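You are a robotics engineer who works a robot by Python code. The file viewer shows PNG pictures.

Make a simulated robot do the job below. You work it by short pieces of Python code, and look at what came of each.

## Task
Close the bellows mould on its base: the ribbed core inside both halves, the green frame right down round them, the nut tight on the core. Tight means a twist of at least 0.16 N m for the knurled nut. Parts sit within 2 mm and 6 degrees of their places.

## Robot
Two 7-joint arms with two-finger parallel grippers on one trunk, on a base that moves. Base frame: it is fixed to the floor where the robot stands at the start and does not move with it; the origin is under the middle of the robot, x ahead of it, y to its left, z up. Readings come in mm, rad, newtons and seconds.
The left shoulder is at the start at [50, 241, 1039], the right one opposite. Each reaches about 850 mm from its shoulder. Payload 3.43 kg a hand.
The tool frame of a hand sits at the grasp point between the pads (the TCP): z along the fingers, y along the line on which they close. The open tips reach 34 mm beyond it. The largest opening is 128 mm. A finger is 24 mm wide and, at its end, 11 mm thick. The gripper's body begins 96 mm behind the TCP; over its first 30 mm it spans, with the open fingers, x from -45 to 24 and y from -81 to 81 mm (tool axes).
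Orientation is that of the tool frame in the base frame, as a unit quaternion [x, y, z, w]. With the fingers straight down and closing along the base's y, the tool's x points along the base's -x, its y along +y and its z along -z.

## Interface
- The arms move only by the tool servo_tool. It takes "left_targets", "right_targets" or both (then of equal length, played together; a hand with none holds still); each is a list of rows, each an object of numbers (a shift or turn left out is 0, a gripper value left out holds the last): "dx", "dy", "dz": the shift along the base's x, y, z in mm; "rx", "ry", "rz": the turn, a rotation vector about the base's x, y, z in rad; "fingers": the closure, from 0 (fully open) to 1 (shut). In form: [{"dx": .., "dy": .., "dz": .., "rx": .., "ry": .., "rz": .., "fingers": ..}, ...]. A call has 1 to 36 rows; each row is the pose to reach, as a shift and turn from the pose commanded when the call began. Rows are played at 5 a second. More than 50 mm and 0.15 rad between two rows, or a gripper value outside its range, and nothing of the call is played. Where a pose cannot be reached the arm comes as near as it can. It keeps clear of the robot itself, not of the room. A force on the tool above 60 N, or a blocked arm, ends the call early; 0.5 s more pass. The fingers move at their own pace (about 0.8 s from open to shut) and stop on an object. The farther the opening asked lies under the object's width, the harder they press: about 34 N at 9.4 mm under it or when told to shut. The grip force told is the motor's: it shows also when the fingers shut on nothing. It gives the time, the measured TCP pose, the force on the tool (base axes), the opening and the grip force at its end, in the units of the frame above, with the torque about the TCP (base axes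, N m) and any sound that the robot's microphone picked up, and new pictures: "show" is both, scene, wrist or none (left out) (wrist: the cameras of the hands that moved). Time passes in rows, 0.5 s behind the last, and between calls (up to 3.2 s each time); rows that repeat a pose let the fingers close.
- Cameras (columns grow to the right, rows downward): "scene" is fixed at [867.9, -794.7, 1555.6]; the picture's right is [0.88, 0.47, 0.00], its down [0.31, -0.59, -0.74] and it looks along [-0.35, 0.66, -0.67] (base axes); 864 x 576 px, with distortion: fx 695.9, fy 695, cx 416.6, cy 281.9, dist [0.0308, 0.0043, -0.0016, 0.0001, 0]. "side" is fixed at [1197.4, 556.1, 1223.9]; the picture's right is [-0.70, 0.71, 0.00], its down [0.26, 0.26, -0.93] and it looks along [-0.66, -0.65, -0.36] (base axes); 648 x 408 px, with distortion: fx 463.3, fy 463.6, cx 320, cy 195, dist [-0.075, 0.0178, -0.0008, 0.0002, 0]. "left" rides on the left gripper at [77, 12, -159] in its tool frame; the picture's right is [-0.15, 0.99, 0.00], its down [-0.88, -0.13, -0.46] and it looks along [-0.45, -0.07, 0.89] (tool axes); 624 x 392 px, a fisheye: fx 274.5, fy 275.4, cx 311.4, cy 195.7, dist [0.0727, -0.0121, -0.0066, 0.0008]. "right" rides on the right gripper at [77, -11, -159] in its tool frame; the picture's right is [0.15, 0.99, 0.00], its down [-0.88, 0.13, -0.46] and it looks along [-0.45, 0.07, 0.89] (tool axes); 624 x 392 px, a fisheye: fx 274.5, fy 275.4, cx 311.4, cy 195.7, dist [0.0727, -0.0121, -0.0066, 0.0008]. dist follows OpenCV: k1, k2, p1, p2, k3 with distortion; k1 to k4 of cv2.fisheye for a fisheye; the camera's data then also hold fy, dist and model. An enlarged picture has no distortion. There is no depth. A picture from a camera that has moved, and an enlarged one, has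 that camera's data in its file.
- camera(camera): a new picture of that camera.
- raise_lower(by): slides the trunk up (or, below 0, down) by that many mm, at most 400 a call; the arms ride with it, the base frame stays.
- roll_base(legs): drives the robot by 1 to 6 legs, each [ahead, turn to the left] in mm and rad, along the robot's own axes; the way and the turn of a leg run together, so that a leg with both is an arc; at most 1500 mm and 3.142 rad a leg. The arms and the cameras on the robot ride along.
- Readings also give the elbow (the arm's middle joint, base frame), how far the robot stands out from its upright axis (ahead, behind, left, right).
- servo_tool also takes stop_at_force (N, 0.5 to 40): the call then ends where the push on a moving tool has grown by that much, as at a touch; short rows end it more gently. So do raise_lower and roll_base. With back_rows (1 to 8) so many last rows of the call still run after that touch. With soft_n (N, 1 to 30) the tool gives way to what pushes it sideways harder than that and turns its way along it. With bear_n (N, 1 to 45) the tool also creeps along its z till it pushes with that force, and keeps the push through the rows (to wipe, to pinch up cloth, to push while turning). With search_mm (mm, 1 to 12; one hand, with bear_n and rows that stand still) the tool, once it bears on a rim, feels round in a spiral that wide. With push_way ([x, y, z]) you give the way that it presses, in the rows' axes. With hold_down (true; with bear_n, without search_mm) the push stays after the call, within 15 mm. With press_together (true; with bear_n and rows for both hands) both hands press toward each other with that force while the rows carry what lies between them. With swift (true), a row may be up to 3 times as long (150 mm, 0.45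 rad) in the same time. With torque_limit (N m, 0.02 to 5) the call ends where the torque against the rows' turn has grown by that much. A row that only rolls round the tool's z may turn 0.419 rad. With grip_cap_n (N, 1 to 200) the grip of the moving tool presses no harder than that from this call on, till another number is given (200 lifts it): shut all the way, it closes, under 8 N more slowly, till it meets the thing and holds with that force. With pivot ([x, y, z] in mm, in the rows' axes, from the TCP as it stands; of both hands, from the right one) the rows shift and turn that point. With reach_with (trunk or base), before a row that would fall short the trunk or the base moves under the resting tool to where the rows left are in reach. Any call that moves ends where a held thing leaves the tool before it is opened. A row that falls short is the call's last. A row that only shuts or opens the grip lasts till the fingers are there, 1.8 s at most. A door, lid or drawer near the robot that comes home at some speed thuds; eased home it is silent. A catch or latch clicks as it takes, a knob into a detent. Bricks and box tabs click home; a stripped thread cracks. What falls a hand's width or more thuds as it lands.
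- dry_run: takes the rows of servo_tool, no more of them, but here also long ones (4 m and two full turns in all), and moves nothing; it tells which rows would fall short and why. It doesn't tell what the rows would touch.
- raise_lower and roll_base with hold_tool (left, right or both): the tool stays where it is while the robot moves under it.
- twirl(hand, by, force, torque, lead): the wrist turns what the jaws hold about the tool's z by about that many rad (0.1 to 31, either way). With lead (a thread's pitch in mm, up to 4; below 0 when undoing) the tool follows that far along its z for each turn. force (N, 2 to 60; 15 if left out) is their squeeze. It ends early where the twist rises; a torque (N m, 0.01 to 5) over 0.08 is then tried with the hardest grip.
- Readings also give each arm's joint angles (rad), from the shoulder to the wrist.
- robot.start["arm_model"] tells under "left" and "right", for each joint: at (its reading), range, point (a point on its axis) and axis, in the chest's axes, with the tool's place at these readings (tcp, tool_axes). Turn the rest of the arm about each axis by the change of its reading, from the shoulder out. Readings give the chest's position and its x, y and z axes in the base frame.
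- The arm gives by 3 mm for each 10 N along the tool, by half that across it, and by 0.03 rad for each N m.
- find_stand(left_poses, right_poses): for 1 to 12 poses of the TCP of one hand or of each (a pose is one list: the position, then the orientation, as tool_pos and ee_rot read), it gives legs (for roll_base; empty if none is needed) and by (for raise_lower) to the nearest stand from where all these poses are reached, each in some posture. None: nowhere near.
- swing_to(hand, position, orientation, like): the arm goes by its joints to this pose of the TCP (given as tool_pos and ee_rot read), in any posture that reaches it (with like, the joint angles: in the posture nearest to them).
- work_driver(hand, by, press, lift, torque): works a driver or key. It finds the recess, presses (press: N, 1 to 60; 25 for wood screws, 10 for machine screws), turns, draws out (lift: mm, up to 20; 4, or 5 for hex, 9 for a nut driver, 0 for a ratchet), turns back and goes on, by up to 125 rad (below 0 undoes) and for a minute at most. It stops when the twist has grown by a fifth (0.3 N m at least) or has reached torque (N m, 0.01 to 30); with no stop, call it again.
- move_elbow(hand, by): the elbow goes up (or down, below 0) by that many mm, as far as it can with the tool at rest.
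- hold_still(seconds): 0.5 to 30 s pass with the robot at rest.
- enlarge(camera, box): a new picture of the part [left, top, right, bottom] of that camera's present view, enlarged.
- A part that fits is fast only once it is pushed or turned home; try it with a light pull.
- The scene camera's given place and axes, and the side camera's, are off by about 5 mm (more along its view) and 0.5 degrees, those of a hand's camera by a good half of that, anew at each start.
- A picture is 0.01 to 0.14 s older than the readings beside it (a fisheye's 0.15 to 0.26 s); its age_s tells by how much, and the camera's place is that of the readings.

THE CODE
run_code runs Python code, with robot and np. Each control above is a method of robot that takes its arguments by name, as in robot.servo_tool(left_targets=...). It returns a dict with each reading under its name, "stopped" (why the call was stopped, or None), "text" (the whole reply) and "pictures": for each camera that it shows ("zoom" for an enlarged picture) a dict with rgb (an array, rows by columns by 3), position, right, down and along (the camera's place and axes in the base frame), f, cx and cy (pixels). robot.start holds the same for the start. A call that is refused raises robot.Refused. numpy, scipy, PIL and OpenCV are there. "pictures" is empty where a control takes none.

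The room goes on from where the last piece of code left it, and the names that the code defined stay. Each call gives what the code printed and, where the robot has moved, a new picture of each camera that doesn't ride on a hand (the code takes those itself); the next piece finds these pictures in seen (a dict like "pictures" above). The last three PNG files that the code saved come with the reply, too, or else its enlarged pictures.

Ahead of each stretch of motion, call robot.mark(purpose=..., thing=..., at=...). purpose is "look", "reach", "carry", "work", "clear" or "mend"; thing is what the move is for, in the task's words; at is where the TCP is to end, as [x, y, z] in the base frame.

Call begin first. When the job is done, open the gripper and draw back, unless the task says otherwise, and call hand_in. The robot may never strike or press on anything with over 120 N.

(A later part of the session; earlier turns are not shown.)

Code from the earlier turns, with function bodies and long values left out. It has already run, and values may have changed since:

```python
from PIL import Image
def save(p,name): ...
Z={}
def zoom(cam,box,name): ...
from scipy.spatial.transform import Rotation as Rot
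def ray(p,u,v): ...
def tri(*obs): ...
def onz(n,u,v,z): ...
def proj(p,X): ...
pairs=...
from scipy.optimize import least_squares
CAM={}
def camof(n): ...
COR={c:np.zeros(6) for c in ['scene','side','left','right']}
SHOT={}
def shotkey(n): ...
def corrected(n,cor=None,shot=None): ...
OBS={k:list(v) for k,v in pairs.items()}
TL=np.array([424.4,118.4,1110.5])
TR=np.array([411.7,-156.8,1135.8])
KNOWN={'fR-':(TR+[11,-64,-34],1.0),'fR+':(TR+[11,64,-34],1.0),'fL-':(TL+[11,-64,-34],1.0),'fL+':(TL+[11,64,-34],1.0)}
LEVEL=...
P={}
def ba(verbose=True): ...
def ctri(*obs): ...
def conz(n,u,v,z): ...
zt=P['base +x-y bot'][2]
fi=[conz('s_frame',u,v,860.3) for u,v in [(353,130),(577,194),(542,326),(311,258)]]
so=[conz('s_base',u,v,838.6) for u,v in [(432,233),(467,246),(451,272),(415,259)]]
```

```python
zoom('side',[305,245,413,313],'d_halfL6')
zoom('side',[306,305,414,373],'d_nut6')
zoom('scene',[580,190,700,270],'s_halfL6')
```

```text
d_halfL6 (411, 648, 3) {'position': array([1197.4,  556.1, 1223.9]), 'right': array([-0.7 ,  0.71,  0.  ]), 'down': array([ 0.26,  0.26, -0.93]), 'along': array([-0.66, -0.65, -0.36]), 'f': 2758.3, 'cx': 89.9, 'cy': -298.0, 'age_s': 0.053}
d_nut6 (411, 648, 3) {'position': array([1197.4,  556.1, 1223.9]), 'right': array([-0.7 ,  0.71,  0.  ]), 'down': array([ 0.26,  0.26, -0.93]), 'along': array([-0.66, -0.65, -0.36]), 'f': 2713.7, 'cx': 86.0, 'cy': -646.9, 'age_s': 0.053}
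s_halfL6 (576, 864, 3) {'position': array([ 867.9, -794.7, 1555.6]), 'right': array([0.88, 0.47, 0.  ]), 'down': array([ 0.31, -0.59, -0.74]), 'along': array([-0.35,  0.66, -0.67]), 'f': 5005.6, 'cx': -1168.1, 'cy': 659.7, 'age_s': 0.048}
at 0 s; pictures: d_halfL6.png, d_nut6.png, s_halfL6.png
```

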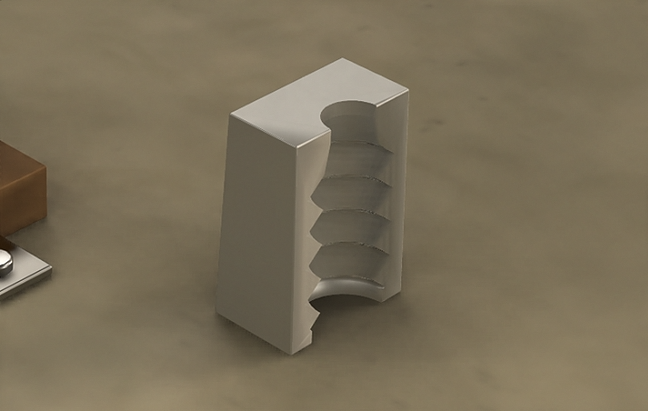

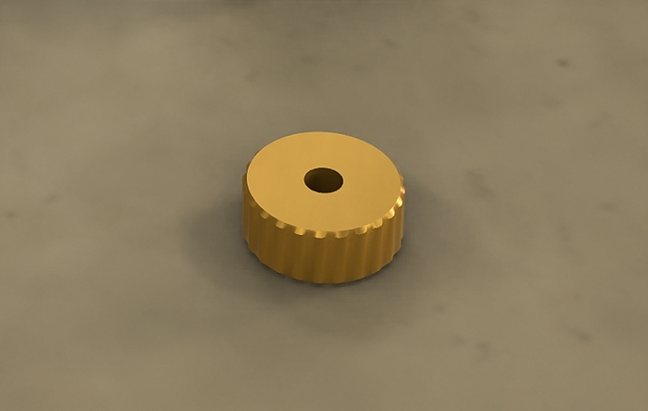

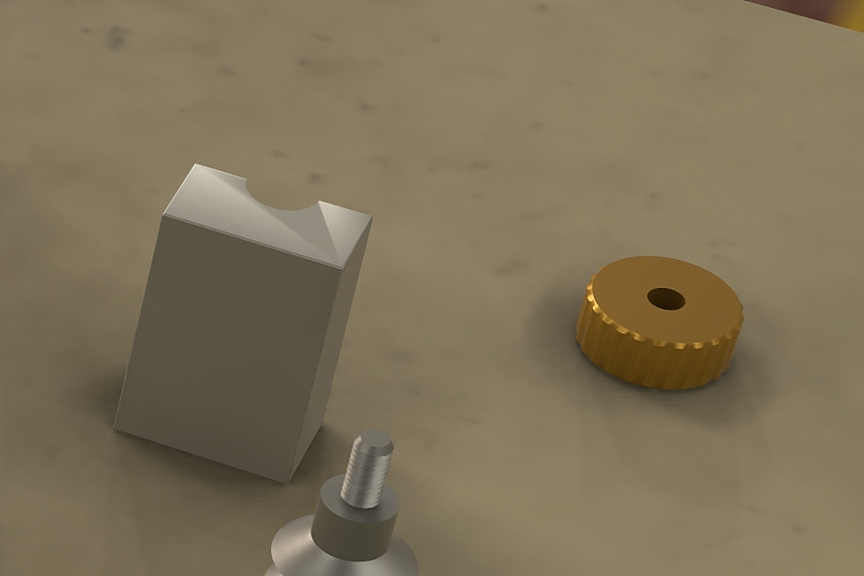

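```python
print('top',ctri(('s_core6',410,116),('d_core6',303,44)))
print('neck top',ctri(('s_core6',395,175),('d_core6',304.5,99)))
print('rib1',ctri(('s_core6',379.5,236.5),('d_core6',306,157)))
print('foot',ctri(('s_core6',342,377),('d_core6',311,288)))
dist=(P['core top']-Z['d_core6']['position'])@Z['d_core6']['along'];k=dist/2762.7
print('dia stud,neck,rib,foot',31*k,61*k*1.01,113*k*1.02,97*k*1.035)
print('nut',ctri(('s_halfL6',666,299),('d_nut6',323.5,180)));k=((P['nut hole']-Z['d_nut6']['position'])@Z['d_nut6']['along'])/2713.7;print(163*k,39*k)
hl=[ctri(('s_halfL6',a,b),('d_halfL6',c,d)) for a,b,c,d in [(162,215,342,57),(342,268,230,113),(372,216,297,148),(194,163,409,90),(288,483,216,313)]]
for h in hl: print(h)
AM=robot.start['arm_model']
def fk(h,q):
    m=AM[h];R=np.eye(3);t=np.zeros(3);pts=[];axs=[]
    for i in range(7):
        a=np.array(m['axis'][i]);a/=np.linalg.norm(a);p=np.array(m['point'][i])
        pts.append(R@p+t);axs.append(R@a)
        Ri=Rot.from_rotvec(a*(q[i]-m['at'][i])).as_matrix()
        t=R@(p-Ri@p)+t;R=R@Ri
    return R@np.array(m['tcp'])+t,R@np.array(m['tool_axes']).T,np.array(pts),np.array(axs)
RD=np.diag([-1.,1,-1])
def Rz(deg): return Rot.from_euler('z',deg,degrees=True).as_matrix()
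def Rdown(yaw): return Rz(yaw)@RD
def quat(R): return [float(v) for v in Rot.from_matrix(R).as_quat()]
def ik(h,p,R,q,it=60):
    q=np.array(q,float);lim=np.array(AM[h]['range'])
    for _ in range(it):
        x,Rc,pts,axs=fk(h,q)
        e=np.r_[(p-x)/300,Rot.from_matrix(R@Rc.T).as_rotvec()]
        if np.linalg.norm(e)<1e-4: break
        J=np.r_[np.cross(axs,x-pts).T/300,axs.T]
        for _ in range(3):
            dq=J.T@np.linalg.solve(J@J.T+1e-3*np.eye(6),e)
            bad=((q<=lim[:,0]+1e-6)&(dq<0))|((q>=lim[:,1]-1e-6)&(dq>0))
            if not bad.any(): break
            J[:,bad]=0
        q=np.clip(q+dq*min(1,0.2/np.abs(dq).max()),lim[:,0],lim[:,1])
    return q,np.linalg.norm(e[:3])*300,np.linalg.norm(e[3:])
def pose(p,yaw): return [float(v) for v in p]+quat(Rdown(yaw))
Lp=[pose([775,58,895],-2),pose([668,-177,895],-2),pose([728,166,885],88),pose([668,-215,900],88),pose([811,244,858],0),pose([668,-177,960],-30),pose([819,-67,865],4)]
Rp=[pose([622,-471,885],-25),pose([668,-140,900],88)]
print(robot.find_stand(left_poses=Lp,right_poses=Rp)['text'])
print(robot.find_stand(left_poses=Lp[:-1],right_poses=Rp+[pose([819,-67,865],4),pose([668,-177,980],88)])['text'])
```

```text
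top (array([775.51,  58.53, 912.06]), [0.07, 0.07])
neck top (array([775.62,  58.63, 896.3 ]), [0.05, 0.05])
rib1 (array([775.78,  58.8 , 879.46]), [0.2, 0.2])
foot (array([775.6 ,  58.91, 839.87]), [0.32, 0.32])
dia stud,neck,rib,foot 8.07024145665646 16.03895406918079 30.00567839658786 26.1358674529363
nut (array([811.5 , 243.88, 835.29]), [0.11, 0.11])
36.13612413531564 8.646066510903742
(array([707.21, 157.63, 880.72]), [0.04, 0.04])
(array([748.65, 156.46, 880.87]), [0.1, 0.1])
(array([749.49, 179.08, 880.69]), [0.16, 0.16])
(array([708.08, 180.46, 880.62]), [0.27, 0.27])
(array([748.84, 153.02, 821.31]), [0.17, 0.17])
legs: [[0.0, -0.464], [335.4, 0.0], [0.0, 0.464]]
by: 100.0
legs: [[0.0, -0.464], [335.4, 0.0], [0.0, 0.464]]
by: 100.0
at 0 s; pictures: scene, side
```

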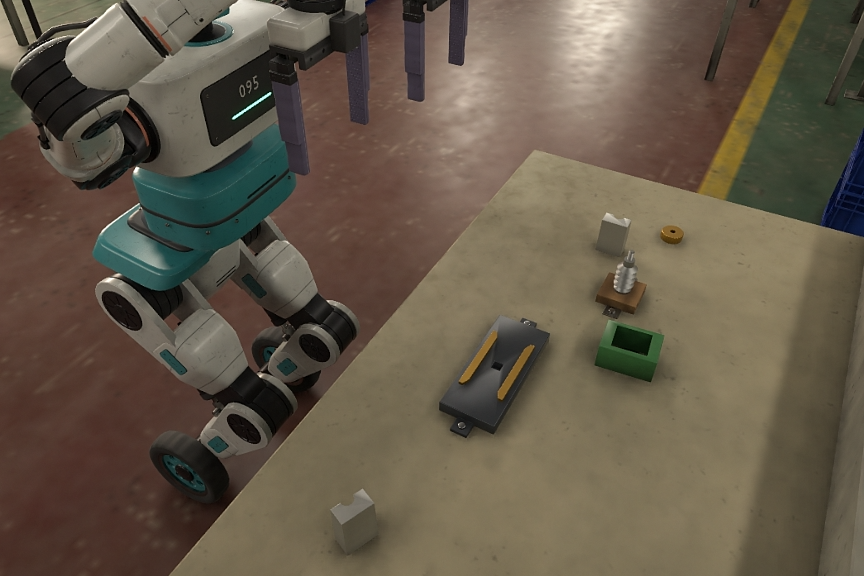

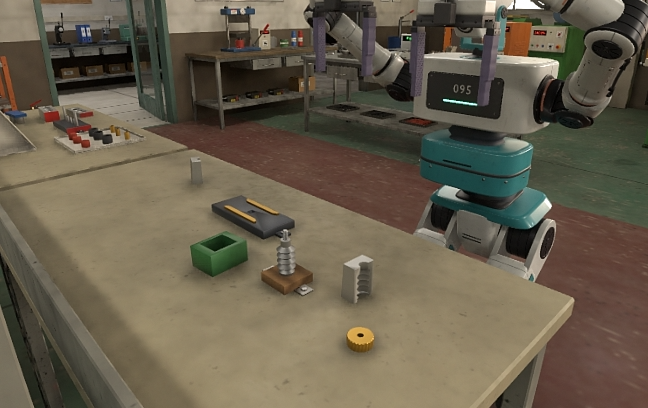

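```python
seqL=[('core+',[775.6,58.7,980],-2),('core',[775.6,58.7,880],-2),('sock+',[668,-177,930],-2),('sock',[668,-177,882],-2),('up',[668,-177,980],-2),('hL+',[728,165,960],88),('hL',[728,165,874],88),('hLp+',[670,-105,940],268),('hLp',[668,-162,890],268),('up',[668,-162,980],268),('nut',[811,244,858],200),('nut+',[811,244,960],200),('nutp',[668,-177,950],150)]
seqR=[('hR+',[622,-471,960],-24.5),('hR',[622,-471,874],-24.5),('hRp+',[665,-250,920],-92),('hRp',[667,-192,890],-92),('up',[667,-192,980],-92),('fr',[819,-67,865],-86),('fr+',[819,-67,970],-86),('frp+',[668,-177,970],-2),('frp',[668,-177,886],-2)]
def sim(h,seq,stand,dz,q0=None):
    q=np.array(AM[h]['at']) if q0 is None else np.array(q0);Rb=Rz(stand[2]);c=np.array([stand[0],stand[1],1039+dz])
    p0,R0,_,_=fk(h,q);p0=Rb@p0+c;y0=stand[2]
    for n,p,y in seq:
        p=np.array(p,float)
        for s in np.linspace(0,1,12)[1:]:
            q,ep,er=ik(h,Rb.T@(p0+(p-p0)*s-c),Rb.T@Rdown(y0+(y-y0)*s),q)
        p0,y0=p,y;print('  ',h,n,q,round(ep,1),round(er,3),Rb@fk(h,q)[2][3]+c)
for st,dz in [((280,-90,0),0),((280,-90,0),100),((280,-35,-14),0)]:
    print(st,dz);sim('left',seqL,st,dz);sim('right',seqR,st,dz)
zoom('scene',[80,130,380,520],'s_body');zoom('side',[400,110,580,290],'d_body')
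```

```text
(280, -90, 0) 0
   left core+ [ 1.95  0.51 -1.57  1.42 -1.26  1.8  -2.23] 0.0 0.0 [ 590.66  284.31 1142.95]
   left core [ 1.8   0.56 -1.65  1.56 -1.38  1.62 -2.18] 0.0 0.0 [ 596.25  299.49 1098.88]
   left sock+ [ 1.91 -0.04 -1.55  1.42 -1.24  1.63 -1.7 ] 0.0 0.0 [ 621.32  119.13 1141.98]
   left sock [ 1.84 -0.03 -1.61  1.48 -1.3   1.55 -1.67] 0.0 0.0 [ 628.52  121.14 1119.53]
   left up [ 1.98 -0.06 -1.49  1.34 -1.18  1.72 -1.73] 0.0 0.0 [ 611.66  113.92 1164.63]
   left hL+ [ 2.07  0.87 -1.73  1.72 -1.22  1.74 -0.75] 0.0 0.0 [ 520.72  375.2  1138.5 ]
   left hL [ 1.93  0.91 -1.81  1.83 -1.35  1.57 -0.72] 0.0 0.0 [ 522.92  384.97 1106.67]
   left hLp+ [ 2.28  0.13 -1.94  1.63 -0.87  1.33  2.82] 0.0 0.0 [ 570.74  172.85 1234.1 ]
   left hLp [ 2.18 -0.06 -1.97  1.52 -0.9   1.25  2.88] 0.0 0.0 [ 586.91  115.16 1209.89]
   left up [ 2.29 -0.04 -1.86  1.39 -0.8   1.45  2.81] 0.0 0.0 [ 566.06  120.01 1238.51]
   left nut [ 1.97  0.83 -2.03  1.4  -1.28  1.47  0.84] 0.0 0.0 [ 538.    367.87 1117.99]
   left nut+ [ 2.12  0.77 -1.97  1.27 -1.2   1.68  0.79] 0.0 0.0 [ 534.22  354.32 1155.15]
   left nutp [ 2.08 -0.05 -1.69  1.39 -1.04  1.53  0.88] 0.0 0.0 [ 600.12  115.99 1188.32]
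   right hR+ [ 2.25  1.38 -1.78  2.01 -1.25  1.93 -2.03] 0.0 0.0 [ 393.33 -631.73 1085.17]
   right hR [ 2.12  1.47 -1.9   2.13 -1.41  1.73 -2.05] 0.0 0.0 [ 376.72 -637.54 1059.9 ]
   right hRp+ [ 2.15  0.73 -1.85  2.   -1.14  1.51 -0.34] 0.0 0.0 [ 538.38 -522.45 1167.3 ]
   right hRp [ 2.08  0.54 -1.86  1.95 -1.17  1.41 -0.22] 0.0 0.0 [ 573.61 -474.75 1167.49]
   right up [ 2.21  0.53 -1.76  1.82 -1.01  1.59 -0.29] 0.0 0.0 [ 555.4  -470.75 1200.81]
   right fr [ 1.84 -0.04 -1.86  0.96 -1.18  1.49 -0.69] 0.0 0.0 [ 629.03 -299.51 1116.71]
   right fr+ [ 1.99 -0.1  -1.78  0.77 -1.1   1.7  -0.78] 0.0 0.0 [ 611.83 -279.72 1158.94]
   right frp+ [ 2.02  0.5  -1.56  1.81 -1.13  1.69 -1.76] 0.0 0.0 [ 583.39 -462.12 1161.95]
   right frp [ 1.89  0.52 -1.66  1.93 -1.29  1.54 -1.72] 0.0 0.0 [ 594.83 -468.6  1125.3 ]
(280, -90, 0) 100
   left core+ [ 1.8   0.56 -1.65  1.56 -1.38  1.61 -2.18] 0.0 0.0 [ 596.16  299.46 1199.37]
   left core [ 1.64  0.57 -1.74  1.59 -1.51  1.44 -2.16] 0.0 0.0 [ 601.65  300.95 1154.7 ]
   left sock+ [ 1.72 -0.03 -1.64  1.51 -1.42  1.51 -1.65] 0.0 0.0 [ 636.14  121.6  1182.62]
   left sock [ 1.64 -0.04 -1.71  1.51 -1.49  1.43 -1.64] 0.0 0.0 [ 638.44  119.6  1158.1 ]
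   left up [ 1.79 -0.03 -1.57  1.48 -1.35  1.58 -1.66] 0.0 0.0 [ 631.55  121.41 1207.42]
   left hL+ [ 1.85  0.93 -1.74  1.84 -1.4   1.58 -0.71] 0.0 0.0 [ 525.23  387.07 1190.97]
   left hL [ 1.7   0.92 -1.83  1.85 -1.54  1.4  -0.69] 0.0 0.0 [ 531.16  386.9  1159.68]
   left hLp+ [ 1.93  0.17 -1.84  1.73 -1.24  1.32  3.  ] 0.0 0.0 [ 620.6   183.79 1243.78]
   left hLp [ 1.94 -0.07 -2.    1.56 -1.17  1.15  3.  ] 0.0 0.0 [ 620.72  111.76 1241.12]
   left up [ 2.07 -0.02 -1.87  1.53 -1.04  1.32  2.95] 0.0 0.0 [ 604.62  124.52 1281.74]
   left nut [ 1.79  0.83 -2.06  1.4  -1.36  1.28  0.86] 0.0 0.0 [ 549.68  367.35 1177.34]
   left nut+ [ 1.96  0.83 -2.01  1.4  -1.29  1.49  0.84] 0.0 0.0 [ 538.01  368.6  1215.97]
   left nutp [ 1.9  -0.05 -1.77  1.5  -1.22  1.39  0.96] 0.0 0.0 [ 623.52  116.45 1234.61]
   right hR+ [ 2.08  1.48 -1.9   2.14 -1.44  1.69 -2.05] 0.0 0.0 [ 375.09 -637.99 1156.57]
   right hR [ 1.92  1.48 -2.04  2.15 -1.61  1.45 -2.05] 0.0 0.0 [ 374.84 -638.46 1145.66]
   right hRp+ [ 1.91  0.74 -1.91  2.07 -1.4   1.36 -0.26] 0.0 0.0 [ 560.18 -525.74 1214.04]
   right hRp [ 1.84  0.54 -1.91  1.99 -1.44  1.3  -0.14] 0.0 0.0 [ 597.95 -473.82 1204.75]
   right up [ 1.99  0.56 -1.79  1.96 -1.24  1.45 -0.19] 0.0 0.0 [ 581.72 -478.8  1245.37]
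   right fr [ 1.64 -0.03 -1.86  0.98 -1.35  1.37 -0.66] 0.0 0.0 [ 638.71 -301.35 1155.5 ]
   right fr+ [ 1.81 -0.03 -1.77  0.96 -1.26  1.54 -0.68] 0.0 0.0 [ 631.41 -301.92 1207.99]
   right frp+ [ 1.85  0.53 -1.66  1.94 -1.33  1.53 -1.71] 0.0 0.0 [ 598.05 -469.31 1213.41]
   right frp [ 1.71  0.52 -1.78  1.97 -1.51  1.4  -1.67] 0.0 0.0 [ 607.24 -466.96 1173.24]
(280, -35, -14) 0
   left core+ [ 1.99  0.73 -1.59  1.64 -1.24  1.81 -1.99] 0.0 0.0 [ 649.27  320.27 1138.12]
   left core [ 1.83  0.79 -1.67  1.77 -1.37  1.62 -1.96] 0.0 0.0 [ 654.5   333.34 1097.23]
   left sock+ [ 1.91  0.09 -1.58  1.48 -1.23  1.62 -1.53] 0.0 0.0 [ 672.31  122.87 1143.45]
   left sock [ 1.84  0.09 -1.64  1.54 -1.3   1.54 -1.5 ] 0.0 0.0 [ 679.64  123.51 1121.19]
   left up [ 1.99  0.07 -1.52  1.4  -1.17  1.71 -1.56] 0.0 0.0 [ 662.27  119.49 1165.88]
   left hL+ [ 2.15  1.11 -1.74  1.95 -1.2   1.8  -0.5 ] 0.0 0.0 [ 579.9   415.88 1121.26]
   left hL [ 2.01  1.17 -1.84  2.06 -1.36  1.61 -0.49] 0.0 0.0 [ 578.41  425.36 1092.93]
   left hLp+ [ 2.31  0.24 -2.    1.72 -0.87  1.31  3.  ] 0.0 0.0 [ 624.07  185.32 1239.54]
   left hLp [ 2.26  0.02 -2.09  1.59 -0.83  1.18  3.  ] 0.0 0.0 [ 623.79  117.58 1227.55]
   left up [ 2.36  0.05 -1.99  1.46 -0.73  1.39  2.93] 0.0 0.0 [ 603.59  129.28 1253.94]
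   left nut [ 2.23  1.14 -2.25  1.71 -1.32  1.48  1.06] 0.0 0.0 [ 571.33  424.15 1117.41]
   left nut+ [ 2.38  1.07 -2.17  1.59 -1.21  1.7   1.02] 0.0 0.0 [ 567.51  414.21 1149.26]
   left nutp [ 2.16  0.06 -1.82  1.45 -0.96  1.46  1.01] 0.0 0.0 [ 640.31  121.79 1206.38]
   right hR+ [ 2.12  1.06 -1.78  1.72 -1.27  1.8  -2.3 ] 0.0 0.0 [ 347.75 -570.03 1122.54]
   right hR [ 1.98  1.12 -1.86  1.82 -1.38  1.61 -2.28] 0.0 0.0 [ 341.55 -578.3  1094.31]
   right hRp+ [ 2.07  0.54 -1.82  1.79 -1.15  1.51 -0.6 ] 0.0 0.0 [ 471.5  -479.82 1167.26]
   right hRp [ 2.02  0.39 -1.83  1.78 -1.17  1.42 -0.48] 0.0 0.0 [ 504.83 -442.43 1163.01]
   right up [ 2.15  0.37 -1.73  1.65 -1.03  1.6  -0.54] 0.0 0.0 [ 489.13 -433.7  1197.87]
   right fr [ 1.8  -0.32 -1.84  0.63 -1.18  1.55 -0.97] 0.0 0.0 [ 571.99 -238.35 1098.45]
   right fr+ [ 1.91 -0.4  -1.57  0.38 -1.33  1.8  -1.07] 3.7 0.01 [ 558.17 -209.14 1130.28]
   right frp+ [ 1.86  0.33 -1.39  1.65 -1.27  1.82 -1.97] 0.0 0.0 [ 527.82 -430.84 1126.52]
   right frp [ 1.72  0.37 -1.48  1.76 -1.41  1.68 -1.94] 0.0 0.0 [ 531.65 -442.37 1084.7 ]
s_body (576, 864, 3) {'position': array([ 867.9, -794.7, 1555.6]), 'right': array([0.88, 0.47, 0.  ]), 'down': array([ 0.31, -0.59, -0.74]), 'along': array([-0.35,  0.66, -0.67]), 'f': 1028.7, 'cx': 658.9, 'cy': 224.2, 'age_s': 0.048}
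d_body (411, 648, 3) {'position': array([1197.4,  556.1, 1223.9]), 'right': array([-0.7 ,  0.71,  0.  ]), 'down': array([ 0.26,  0.26, -0.93]), 'along': array([-0.66, -0.65, -0.36]), 'f': 1030.7, 'cx': -62.2, 'cy': 193.4, 'age_s': 0.053}
at 0 s; pictures: s_body.png, d_body.png
```

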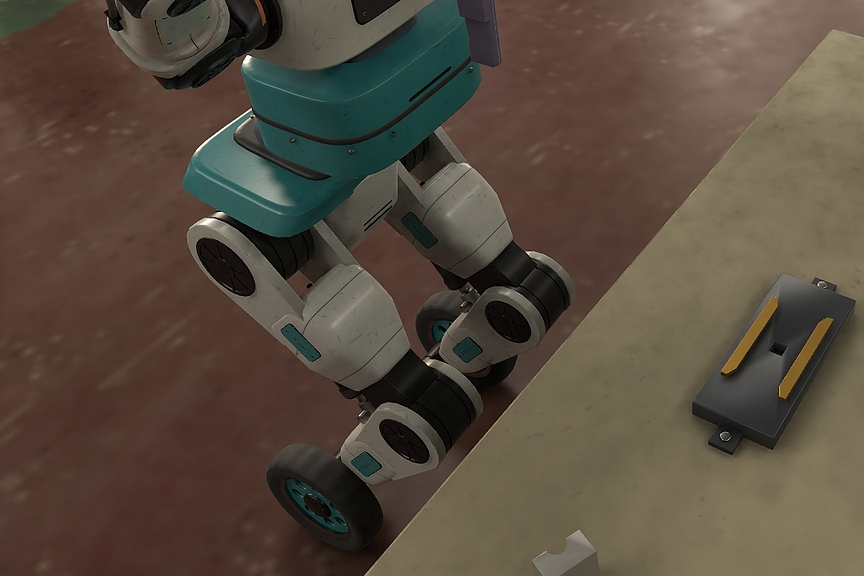

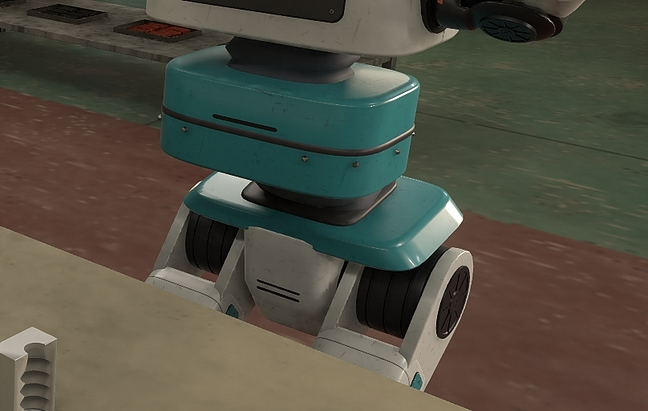

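```python
print('waist',ctri(('s_body',430,85),('d_body',244,122)))
print('pelvis',ctri(('s_body',377,213),('d_body',278,290)))
o,d=ray(corrected('s_body'),401,438);print('knee',o+d*(-215-o[1])/d[1])
th=2*np.arctan2(90,280);r=140/np.sin(th);print(th,r*th)
# table leg as seen by the hand cameras
print(conz('w0left',371,98,0),conz('w0right',414,127,0),conz('w0right',192,87,0))
```

```text
waist (array([138.22,  -0.9 , 863.63]), [1.31, 1.31])
pelvis (array([ -5.38,   0.91, 598.08]), [1.26, 1.26])
knee [ 175.58 -215.    443.52]
0.6219965612110819 149.4519515132183
[529.23 375.03   0.  ] [535.24 376.2    0.  ] [ 493.64 -719.4     0.  ]
at 0 s; pictures: none, as the robot has not moved
```

```python
X,Y=295,110
th=2*np.arctan2(Y,X);L=X/2/np.sin(th)*th
robot.mark(purpose='reach',thing='ribbed core',at=[719,8,1110])
S=robot.roll_base(legs=[[L,-th],[L,th]])
print(S['text'])
```

```text
t: 4.4
left_tool_pos: [718.1, 7.5, 1109.3]
left_ee_rot: [0.0, 1.0, -0.002, -0.001]
left_contact_force: [0.3, 0.8, 0.0]
left_torque: [0.01, 0.02, 0.01]
left_grip_width: 127.8
left_grasp_force: 0.1
left_joint angles: [2.185, 0.417, -1.457, 1.361, -1.051, 2.011, -2.042]
left_elbow: [581.7, 238.2, 1210.6]
right_tool_pos: [705.0, -267.5, 1134.7]
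right_ee_rot: [0.002, 1.0, 0.0, 0.0]
right_contact_force: [0.1, -0.2, -0.6]
right_torque: [-0.01, 0.0, 0.01]
right_grip_width: 128.0
right_grasp_force: 0.0
right_joint angles: [2.332, 0.499, -1.6, 1.367, -0.944, 2.011, -2.142]
right_elbow: [549.0, -480.0, 1235.4]
trunk travel left (down, up): [-210.0, 191.0]
robot x, y, heading: [289.3, -115.1, -0.003]
stands out: [470.0, 280.0, 414.0, 436.0]
chest position: [293.6, -110.9, 1039.6]
chest axes: [[1.0, -0.0009, 0.0], [0.0009, 1.0, 0.0002], [0.0, -0.0002, 1.0]]
at 4 s; pictures: scene, side
```

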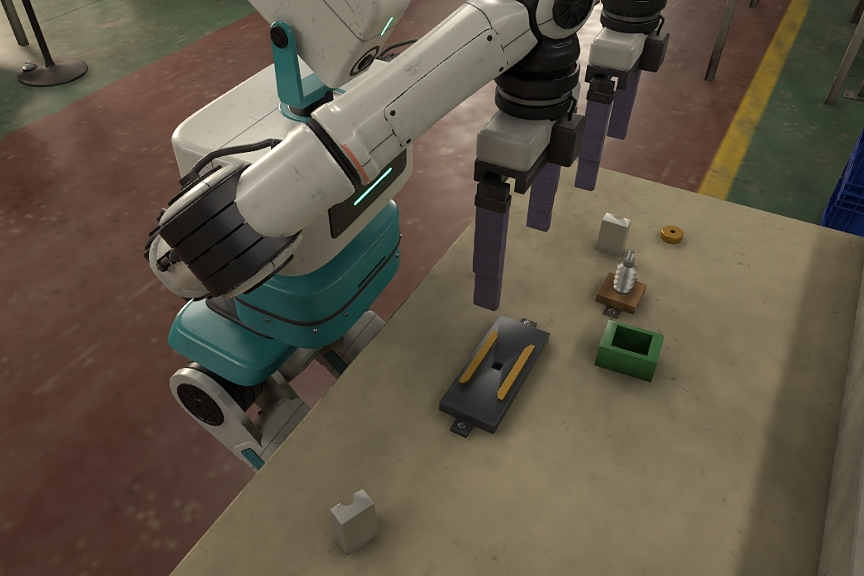

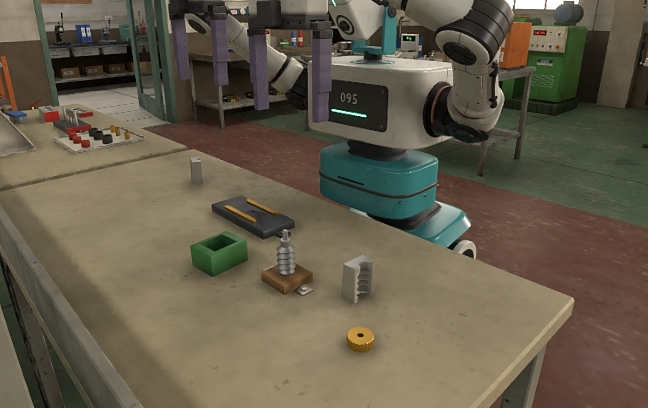

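```python
from PIL import ImageDraw
def cam(c,name):
    p=robot.camera(camera=c)['pictures'][c];Z[name]=p;CAM[name]=c;save(p,name+'.png');return p
def zoomat(c,X,name,w=None,show=True):
    if c in('scene','side'): ref='s0' if c=='scene' else 'd0'
    else:
        ref=c[0]+'_tmp';Z[ref]=robot.camera(camera=c)['pictures'][c]
    u,v=proj(corrected(ref),X)[0];H,W=Z[ref]['rgb'].shape[:2]
    w=w or {'scene':120,'side':100}.get(c,100);h=w*H/W if c in('scene','side') else w
    l=min(max(u-w/2,0),W-w);t=min(max(v-h/2,0),H-h)
    p=robot.enlarge(camera=c,box=[int(l),int(t),int(l+w),int(t+h)])['pictures']['zoom'];Z[name]=p;CAM[name]=c
    if show: save(p,name+'.png')
    return p
def overlay(name,pts=(),lines=(),col=(255,0,0)):
    im=Image.fromarray(Z[name]['rgb']).copy();d=ImageDraw.Draw(im);p=corrected(name)
    for X in pts:
        u,v=proj(p,X)[0];d.line([u-4,v,u+4,v],fill=col);d.line([u,v-4,u,v+4],fill=col)
    for L in lines: d.line([tuple(x) for x in proj(p,np.array(L))],fill=col)
    im.save(name+'.png')
def tcp(h,s=None):
    s=s or S;return np.array(s[h+'_tool_pos'],float),Rot.from_quat(s[h+'_ee_rot']).as_matrix()
def tips(h,s=None):
    s=s or S;p,R=tcp(h,s);w=s[h+'_grip_width']/2
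    return [p+R@np.array([a,b*w,34]) for a in(-11,11) for b in(-1,1)]
cam('left','l1');cam('right','r1')
zoomat('scene',(tcp('right')[0]+tcp('left')[0])/2-[0,30,34],'s1_f',w=290);overlay('s1_f',tips('left')+tips('right'))
```

```text
at 4 s; pictures: l1.png, r1.png, s1_f.png
```

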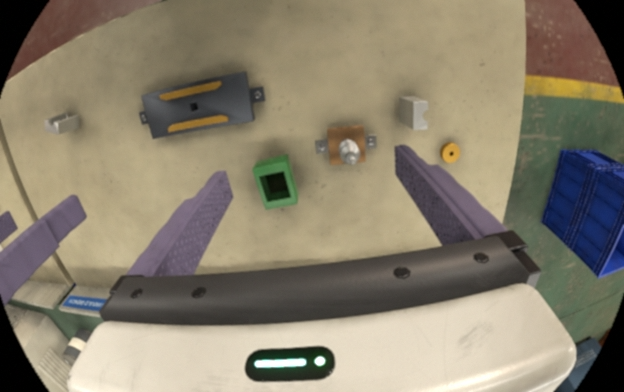

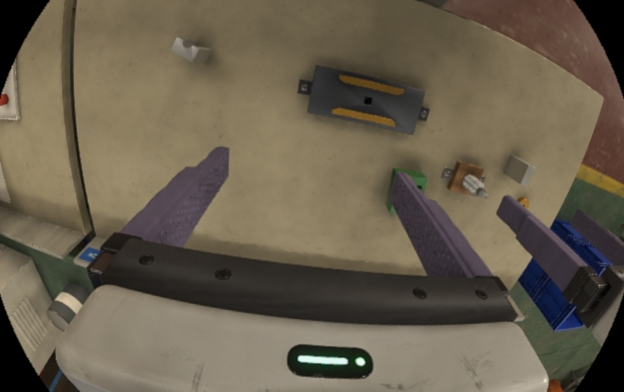

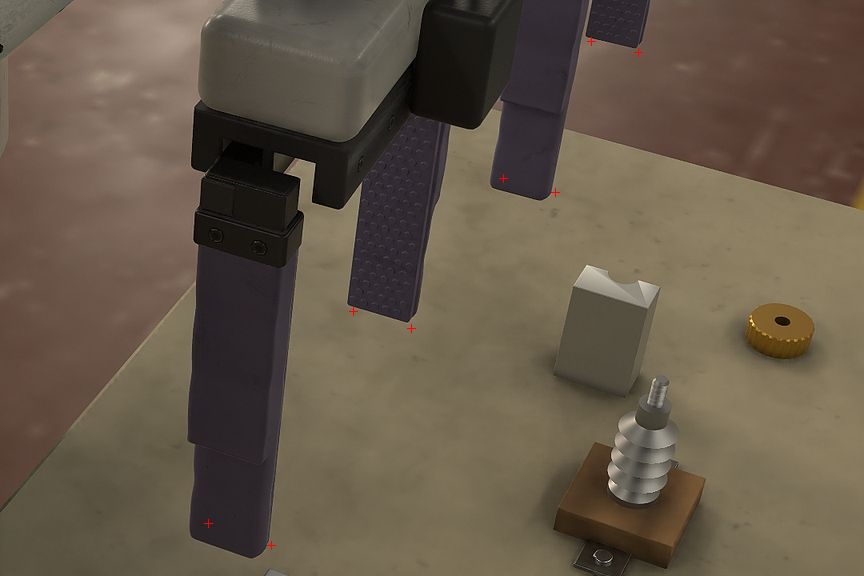

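```python
zoomat('left',P['socket'],'l1_base',130)
zoomat('left',[760,140,870],'l1_core',150)
zoomat('right',P['socket'],'r1_base',130)
for n in ['l1_base','r1_base']:
    print(n,{k:np.round(proj(corrected(n),P[k])[0]).tolist() for k in P if k[:4] in('base','rail','sock')})
n='l1_core';print(n,{k:np.round(proj(corrected(n),P[k])[0]).tolist() for k in P if k[:5] in('halfL','core ','nut h','wood ')})
```

```text
l1_base {'base -x+y': [560.0, 230.0], 'base +x+y': [602.0, 427.0], 'base +x-y': [191.0, 477.0], 'base -x-y': [113.0, 288.0], 'base +x-y bot': [212.0, 468.0], 'socket': [365.0, 360.0], 'rail+x+y': [506.0, 423.0], 'rail+x-y': [263.0, 452.0], 'rail-x-y': [205.0, 298.0], 'rail-x+y': [466.0, 264.0]}
r1_base {'base -x+y': [545.0, 292.0], 'base +x+y': [475.0, 491.0], 'base +x-y': [32.0, 409.0], 'base -x-y': [67.0, 195.0], 'base +x-y bot': [34.0, 403.0], 'socket': [283.0, 352.0], 'rail+x+y': [394.0, 460.0], 'rail+x-y': [131.0, 410.0], 'rail-x-y': [167.0, 239.0], 'rail-x+y': [446.0, 295.0]}
l1_core {'core top': [97.0, 442.0], 'nut hole': [470.0, 403.0], 'halfL -x-y': [329.0, 215.0], 'halfL +x-y': [322.0, 321.0], 'halfL +x+y': [378.0, 314.0], 'halfL -x+y': [387.0, 209.0], 'halfL +x-y bot': [271.0, 294.0], 'wood +x+y': [141.0, 439.0], 'wood +x-y': [19.0, 452.0]}
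at 4 s; pictures: l1_base.png, l1_core.png, r1_base.png
```

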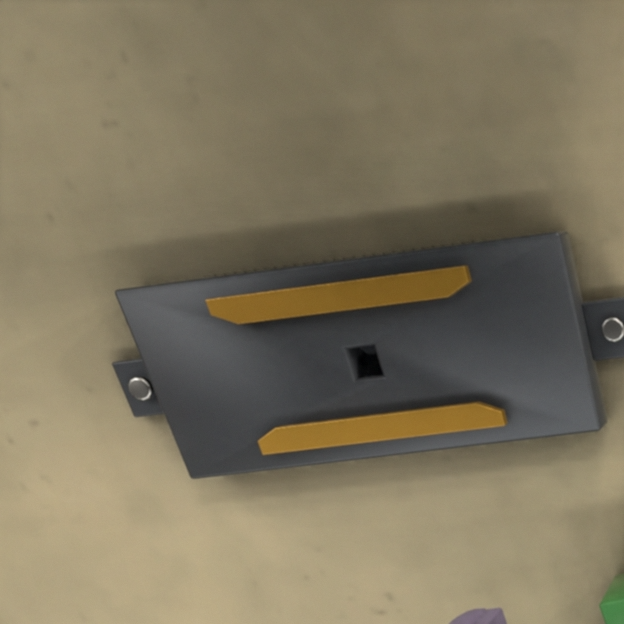

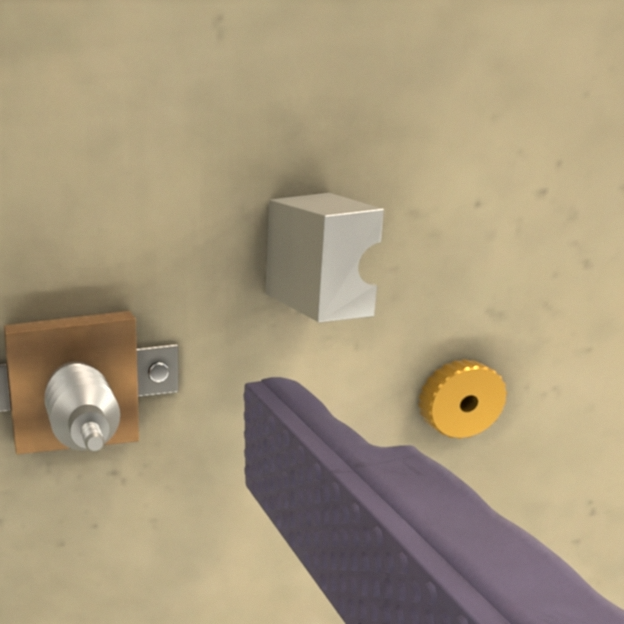

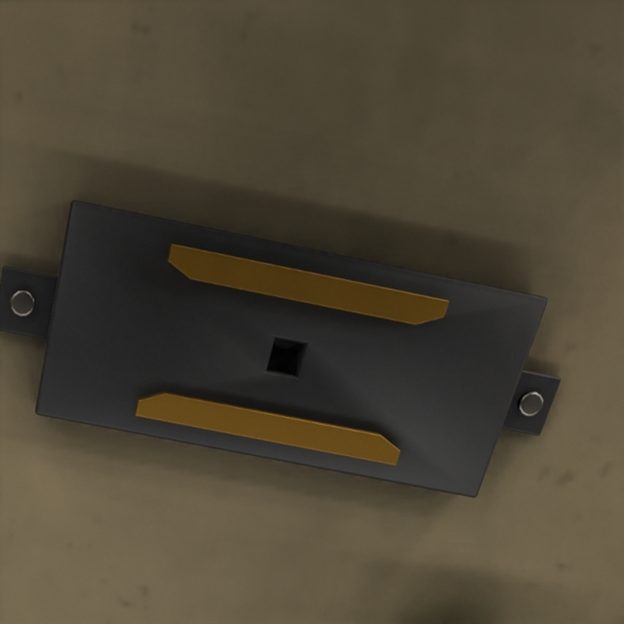

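```python
zoomat('left',[819,-67,850],'l1_frame',80)
zoomat('right',[620,-471,860],'r1_halfR',70)
zoomat('side',(tcp('right')[0]+tcp('left')[0])/2-[0,-20,34],'d1_f',w=175)
for n,pre in [('l1_frame','frame'),('r1_halfR','halfR')]:
    print(n,{k:np.round(proj(corrected(n),P[k])[0]).tolist() for k in P if k[:5]==pre})
print(proj(corrected('d1_f'),tips('left')+tips('right')))
```

```text
l1_frame {'frame -x+y': [402.0, 151.0], 'frame +x+y': [490.0, 470.0], 'frame +x-y': [244.0, 517.0], 'frame -x-y': [141.0, 206.0], 'frame +x-y bot': [269.0, 439.0]}
r1_halfR {'halfR f1': [236.0, 236.0], 'halfR b1': [204.0, 334.0], 'halfR b2': [380.0, 447.0], 'halfR f2': [415.0, 354.0], 'halfR b2 bot': [470.0, 470.0]}
[[371.94 255.86]
 [568.68 299.68]
 [409.84 249.04]
 [607.06 291.13]
 [ 83.71 141.7 ]
 [210.33 164.32]
 [118.92 137.99]
 [246.85 159.87]]
at 4 s; pictures: l1_frame.png, r1_halfR.png, d1_f.png
```

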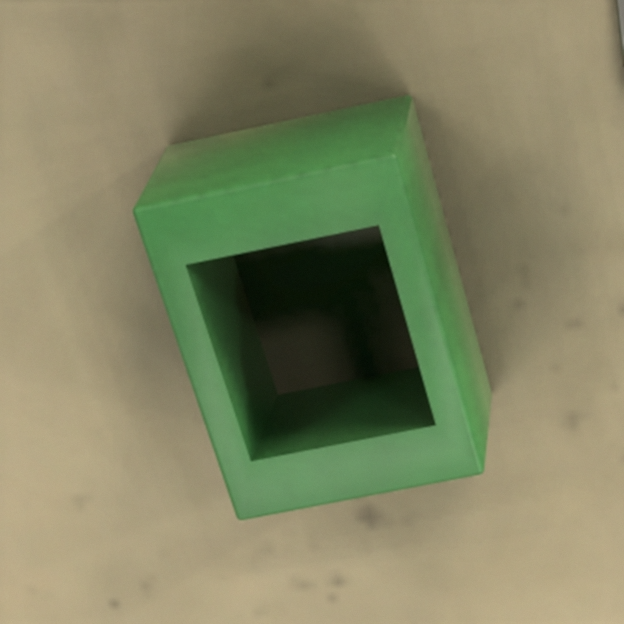

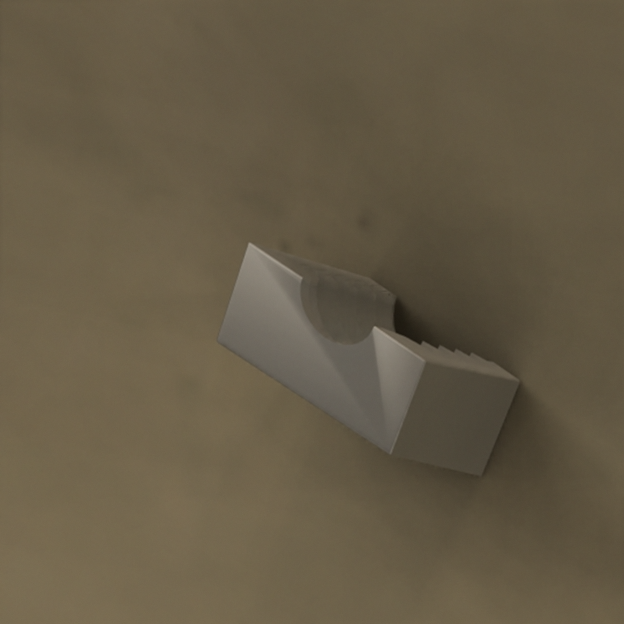

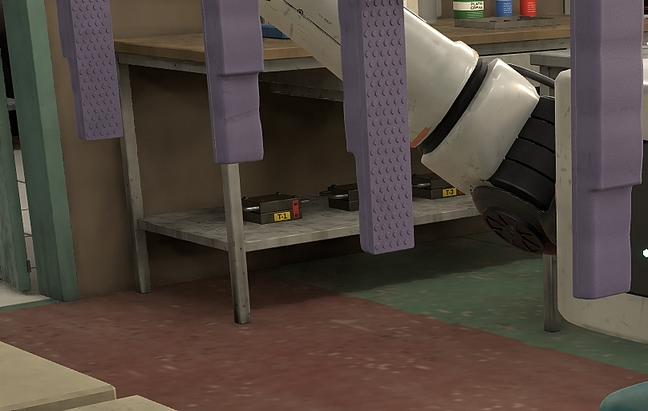

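```python
def add(n,d):
    for k,(u,v) in d.items(): OBS.setdefault(k,[]).append((n,u,v))
add('l1_base',{'base -x+y':(560,232),'base +x+y':(601,430),'base +x-y':(191,478),'base -x-y':(114,290),'socket':(365,362),'rail+x+y':(505,425),'rail+x-y':(262,454),'rail-x-y':(205,299),'rail-x+y':(466,265)})
add('r1_base',{'base -x+y':(548,297),'base +x+y':(478,497),'base +x-y':(35,414),'base -x-y':(71,200),'socket':(287,357),'rail+x+y':(397,465),'rail+x-y':(135,415),'rail-x-y':(171,244),'rail-x+y':(449,300)})
for k,v in {'halfL -x-y':(162,215,342,57),'halfL +x-y':(342,268,230,113),'halfL +x+y':(372,216,297,148),'halfL -x+y':(194,163,409,90),'halfL +x-y bot':(288,483,216,313)}.items():
    OBS[k]=[('s_halfL6',*v[:2]),('d_halfL6',*v[2:])]
OBS['core top']=[('s_core6',410,116),('d_core6',303,44)];OBS['nut hole']=[('s_halfL6',666,299),('d_nut6',323.5,180)]
add('l1_core',{'core top':(95,443),'nut hole':(469,403),'halfL -x-y':(326,215),'halfL +x-y':(319,322),'halfL +x+y':(375,316),'halfL -x+y':(384,209),'halfL +x-y bot':(266,293),'wood +x+y':(138,441),'wood +x-y':(16,453)})
add('l1_frame',{'frame -x+y':(397,153),'frame +x+y':(485,473),'frame +x-y':(238,520),'frame -x-y':(134,209),'fi -x+y':(380,226),'fi +x+y':(435,425),'fi +x-y':(251,460),'fi -x-y':(187,265)})
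add('s_frame',{'fi -x+y':(353,130),'fi +x+y':(577,194),'fi +x-y':(542,326),'fi -x-y':(311,258)})
add('d_frame6',{'fi -x+y':(436,129),'fi +x+y':(302,190),'fi +x-y':(210,144),'fi -x-y':(346,87)})
add('r1_halfR',{'halfR f1':(249,242),'halfR b1':(217,341),'halfR b2':(391,454),'halfR f2':(426,362),'halfR b2 bot':(481,476)})
add('s1_f',{'gR-':(270,540),'gR+':(411,322),'gL-':(553,188),'gL+':(637,48)})
add('d1_f',{'gR-':(85,140),'gR+':(215,163),'gL-':(374,254),'gL+':(574,297)})
a,b=tcp('left')[0],tcp('right')[0]
KNOWN.update({'gR-':(b+[11,-64.5,-33.5],0.8),'gR+':(b+[11,64.5,-33.5],.8),'gL-':(a+[11,-64.5,-33.5],.8),'gL+':(a+[11,64.5,-33.5],.8)})
KNOWN.update({'fR-':(TR+[11,-64.5,-33.5],.8),'fR+':(TR+[11,64.5,-33.5],.8),'fL-':(TL+[11,-64.5,-33.5],.8),'fL+':(TL+[11,64.5,-33.5],.8)})
ba()
def fkw(h,s=None):
    s=s or S;C=np.array(s['chest axes']).T;p,R,_,_=fk(h,s[h+'_joint angles']);return C@p+s['chest position'],C@R
for h in('left','right'): print(fkw(h,robot.start)[0],tcp(h,robot.start)[0],fkw(h)[0],tcp(h)[0])
print('frame bottom inner',conz('l1_frame',277,394,822),conz('l1_frame',418,368,822))
```

```text
scene [ 4.73  2.1  -1.97] [ 0.68 -0.05  0.5 ]
side [-1.81 -0.13 -0.47] [-0.05 -0.26  0.06]
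left [-0.15  0.02 -0.75] [ 0.3  -0.22  0.08]
right [-1.58 -1.77 -2.59] [ 0.08  0.09 -0.09]
base -x+y [631.6  -82.37 837.37] [0.7, 0.3, 1.2, 0.7, 0.9, 0.9]
base +x+y [710.33 -84.83 837.53] [0.5, 1.5, 0.8, 0.5, 1.2, 0.7]
base +x-y [ 704.12 -273.83  837.39] [0.4, 0.3, 0.9, 0.4, 0.6]
base -x-y [ 625.12 -271.31  837.42] [0.6, 1.3, 1.3, 0.6, 0.5]
base +x-y bot [ 703.99 -273.1   820.25] [0.2, 0.5]
socket [ 667.79 -177.98  837.5 ] [0.6, 0.9, 1.3, 0.5, 0.5]
core top [776.03  57.62 911.15] [0.6, 0.9, 0.5]
nut hole [811.8  243.68 833.95] [0.2, 0.5, 0.9]
halfL -x-y [707.36 157.42 879.82] [0.5, 0.6, 1.1]
halfL +x-y [748.97 156.04 879.85] [0.1, 0.3, 0.2]
halfL +x+y [749.83 178.7  879.77] [0.3, 0.2, 0.3]
halfL -x+y [708.27 180.15 879.78] [0.7, 0.7, 0.2]
halfL +x-y bot [748.88 152.51 820.15] [0.6, 1.0, 1.3]
frame -x+y [779.26 -42.41 859.06] [0.8, 1.1, 0.5]
frame +x+y [856.19 -37.32 859.2 ] [0.7, 1.4, 0.6]
frame +x-y [859.95 -94.66 859.27] [0.3, 0.3, 0.2]
frame -x-y [783.05 -99.29 859.33] [0.8, 1.1, 0.8]
frame +x-y bot [860.05 -93.98 820.25] [0.1, 0.4]
wood +x+y [806.59  86.26 835.5 ] [0.1, 0.6, 0.6]
wood +x-y [804.22  26.9  835.89] [0.4, 0.4, 0.5]
rail+x+y [ 701.59 -124.16  842.82] [1.1, 0.3, 0.1, 0.8, 0.6, 0.5]
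rail+x-y [ 697.81 -234.28  842.42] [1.4, 0.9, 1.0, 0.5, 0.5]
rail-x-y [ 634.26 -231.92  842.93] [0.6, 0.6, 1.1, 0.3, 0.3]
rail-x+y [ 637.91 -122.14  842.64] [0.7, 0.9, 0.5, 1.1, 0.3]
halfR f1 [ 600.96 -486.16  879.8 ] [0.4, 0.9, 1.3, 0.6, 0.9]
halfR b1 [ 621.32 -495.61  879.83] [0.3, 0.8, 0.3, 0.8, 0.3]
halfR b2 [ 638.69 -457.84  879.77] [0.5, 0.5, 1.7, 0.3]
halfR f2 [ 618.39 -448.42  879.72] [0.6, 0.4, 1.5, 0.5]
halfR b2 bot [ 642.36 -459.71  820.22] [0.4, 0.3, 0.5]
fR- [ 422.67 -221.83 1102.17] [0.6, 1.0]
fR+ [ 423.13  -91.86 1102.35] [0.9, 0.6]
fL- [ 435.55   53.27 1076.45] [1.4, 0.4]
fL+ [ 435.72  183.15 1076.91] [0.9, 0.4]
fi -x+y [794.25 -48.98 859.88] [0.4, 0.6, 0.7]
fi +x+y [842.47 -45.9  859.67] [0.7, 0.4, 1.0]
fi +x-y [845.31 -88.21 859.7 ] [1.0, 0.8, 0.7]
fi -x-y [796.9  -91.26 859.9 ] [0.2, 0.4, 0.4]
gR- [ 715.8  -332.04 1101.29] [0.3, 0.2]
gR+ [ 716.13 -202.54 1101.18] [0.8, 1.1]
gL- [ 728.86  -56.91 1076.12] [0.6, 0.1]
gL+ [ 728.65   72.17 1075.91] [0.5, 1.0]
[ 425.09  118.23 1110.47] [ 424.3  118.3 1110.8] [ 717.95    7.25 1110.63] [ 718.1    7.5 1109.3]
[ 412.11 -157.13 1136.2 ] [ 411.7 -156.9 1135.7] [ 704.9  -267.63 1135.63] [ 705.  -267.5 1134.7]
frame bottom inner [847.35 -87.99 822.  ] [845.55 -53.26 822.  ]
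at 4 s; pictures: none, as the robot has not moved
```

```python
from scipy.interpolate import PchipInterpolator
def est(h,s=None):
    p,R=tcp(h,s);p2,R2=fkw(h,s)
    return (p+p2)/2,Rot.from_matrix([R,R2]).mean().as_matrix()
CMD={h:[est(h)[0],Rdown(0.05)] for h in('left','right')};YAW={'left':0.,'right':0.};FING={'left':0.,'right':0.}
def yawtilt(R,near=0):
    M=R@RD.T;y=np.degrees(np.arctan2(M[1,0]-M[0,1],M[0,0]+M[1,1]));y+=360*np.round((near-y)/360)
    return y,np.degrees(Rot.from_matrix(M@Rz(y).T).as_rotvec()[:2])
def mkR(yaw,tilt=(0,0)): return Rot.from_rotvec(np.radians([tilt[0],tilt[1],0])).as_matrix()@Rdown(yaw)
def fw(w): return float(np.clip(1-w/128,0,1))
def plan(h,wps,n=None,v=32,ease=True):
    # wps: dicts p, yaw, tilt, w ; smooth path through them
    y,t=yawtilt(CMD[h][1],YAW[h]);st=[np.r_[CMD[h][0],y,t,FING[h]]]
    for w in wps:
        s=st[-1].copy()
        if 'p' in w: s[:3]=w['p']
        if 'd' in w: s[:3]+=w['d']
        if 'yaw' in w: s[3]=w['yaw']
        if 'dyaw' in w: s[3]+=w['dyaw']
        if 'tilt' in w: s[4:6]=w['tilt']
        if 'dtilt' in w: s[4:6]+=w['dtilt']
        if 'w' in w: s[6]=fw(w['w'])
        st.append(s)
    st=np.array(st);d=np.diff(st,axis=0)
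    vs=np.array([w.get('v',v) for w in wps])
    dur=np.maximum.reduce([np.linalg.norm(d[:,:3],axis=1)/vs,np.abs(d[:,3])/7.,np.abs(d[:,6])*4,np.full(len(d),.3)])
    T=np.r_[0,np.cumsum(dur)];f=PchipInterpolator(T,st)
    tt=np.linspace(0,T[-1],600);q=f(tt);dq=np.diff(q,axis=0)
    c=np.r_[0,np.cumsum(np.maximum.reduce([np.diff(tt)*.85,np.linalg.norm(dq[:,:3],axis=1)/44,np.abs(dq[:,3])/8.1]))]
    a=2. if ease else 0.
    n=max(n or 0,int(np.ceil(c[-1]+a)))
    x=np.linspace(0,n,n*20+1);sp=np.minimum(1,np.minimum(x,n-x)/a+1e-3) if ease else np.ones_like(x);u=np.r_[0,np.cumsum((sp[1:]+sp[:-1])/2)];u=u[20::20]/u[-1]
    return f(np.interp(u*c[-1],c,tt))
def rows(h,Q):
    out=[]
    for s in Q:
        d=s[:3]-CMD[h][0];r=Rot.from_matrix(mkR(s[3],s[4:6])@CMD[h][1].T).as_rotvec()
        out.append(dict(zip(['dx','dy','dz','rx','ry','rz','fingers'],map(float,np.r_[d,r,np.clip(s[6],0,1)]))))
    if np.allclose(Q[:,6],FING[h],atol=1e-6):
        for r in out: r.pop('fingers')
    return out
def rep(h,s=None):
    s=s or S;p,R=est(h,s);y,t=yawtilt(R,YAW[h])
    print(h,'cmd',CMD[h][0],'est',p,'read',s[h+'_tool_pos'],'yaw %.2f'%y,'tilt',t,'F',s[h+'_contact_force'],'T',s[h+'_torque'],'w',s[h+'_grip_width'],'g',s[h+'_grasp_force'],'q',s[h+'_joint angles'])
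def go(left=None,right=None,n=None,hold=0,dry=False,ease=True,text=False,**kw):
    global S
    W={h:w for h,w in(('left',left),('right',right)) if w is not None}
    N=max(len(w) if isinstance(w,np.ndarray) else len(plan(h,w,n,ease=ease)) for h,w in W.items())
    Q={h:(w if isinstance(w,np.ndarray) else plan(h,w,N,ease=ease)) for h,w in W.items()}
    Q={h:np.r_[q,np.repeat(q[-1:],hold+N-len(q),0)] for h,q in Q.items()}
    A={h+'_targets':rows(h,q) for h,q in Q.items()}
    if dry: print(N,robot.dry_run(**A)['text']);return Q
    S=robot.servo_tool(**A,**kw)
    print('rows',N+hold,'t',S['t'],'stopped',S['stopped'],'chest',S['chest position'],{k:v for k,v in S.items() if k not in robot.start})
    if text: print(S['text'])
    for h,q in Q.items():
        FING[h]=q[-1,6]
        if S['stopped'] or 'bear_n' in kw or 'soft_n' in kw:
            CMD[h]=list(est(h));YAW[h]=yawtilt(CMD[h][1],q[-1,3])[0]
        else: CMD[h]=[q[-1,:3].copy(),mkR(q[-1,3],q[-1,4:6])];YAW[h]=q[-1,3]
        rep(h)
def grip(h,w,**kw):
    global S
    S=robot.servo_tool(**{h+'_targets':[{'fingers':fw(w)}]},**kw);FING[h]=fw(w);print('stopped',S['stopped']);rep(h)
core=np.array([776.0,57.8])
def halfpose(f1,f2,b1,b2):
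    f=(P[f1]+P[f2])/2;b=(P[b1]+P[b2])/2;e=P[f2]-P[f1]+P[b2]-P[b1];e=e[:2]/np.linalg.norm(e[:2]);nrm=np.array([-e[1],e[0]]);nrm*=np.sign(nrm@(f-b)[:2])
    return f[:2],nrm,np.degrees(np.arctan2(nrm[1],nrm[0]))
hR=halfpose('halfR f1','halfR f2','halfR b1','halfR b2');hL=halfpose('halfL -x+y','halfL +x+y','halfL -x-y','halfL +x-y');print(hR,hL)
OFF=14.5
gR=hR[0]-OFF*hR[1]
Lw=[dict(p=[*core,958],yaw=-2,w=56)];Rw=[dict(p=[*gR,935],yaw=hR[2]-180,w=66)]
go(Lw,Rw,dry=True)
robot.mark(purpose='reach',thing='ribbed core',at=[*core,879])
go(Lw,Rw)
zoomat('left',[*core,900],'l2_core',130);zoomat('scene',[*core,905],'s2_core');zoomat('side',[*core,905],'d2_core')
for n in('l2_core','s2_core','d2_core'): overlay(n,tips('left')+[P['core top']])
```

```text
(array([ 609.67, -467.29]), array([-0.91,  0.42]), np.float64(155.2609291447349)) (array([729.05, 179.43]), array([0.03, 1.  ]), np.float64(88.04858464319595))
10 every row is in reach
rows 10 t 7.0 stopped None chest [293.8, -110.1, 1038.4] {"left joints allow a turn about the tool's z of": [0.698, -5.585], "right joints allow a turn about the tool's z of": [4.887, -1.047]}
left cmd [776.   57.8 958. ] est [775.99  58.51 957.25] read [776.1, 58.6, 957.1] yaw -1.85 tilt [-0.11  0.15] F [0.0, 0.1, 0.1] T [0.01, 0.0, 0.02] w 55.4 g 0.1 q [2.032, 0.593, -1.74, 1.543, -1.19, 1.676, -2.236]
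right cmd [ 622.84 -473.36  935.  ] est [ 623.52 -473.09  934.52] read [623.7, -473.0, 934.5] yaw -24.74 tilt [ 0.08 -0.06] F [-0.2, -0.3, -0.1] T [-0.04, 0.01, -0.02] w 65.2 g 0.2 q [2.438, 1.396, -2.033, 2.124, -1.239, 1.827, -1.972]
at 7 s; pictures: scene, side, l2_core.png, s2_core.png, d2_core.png
```

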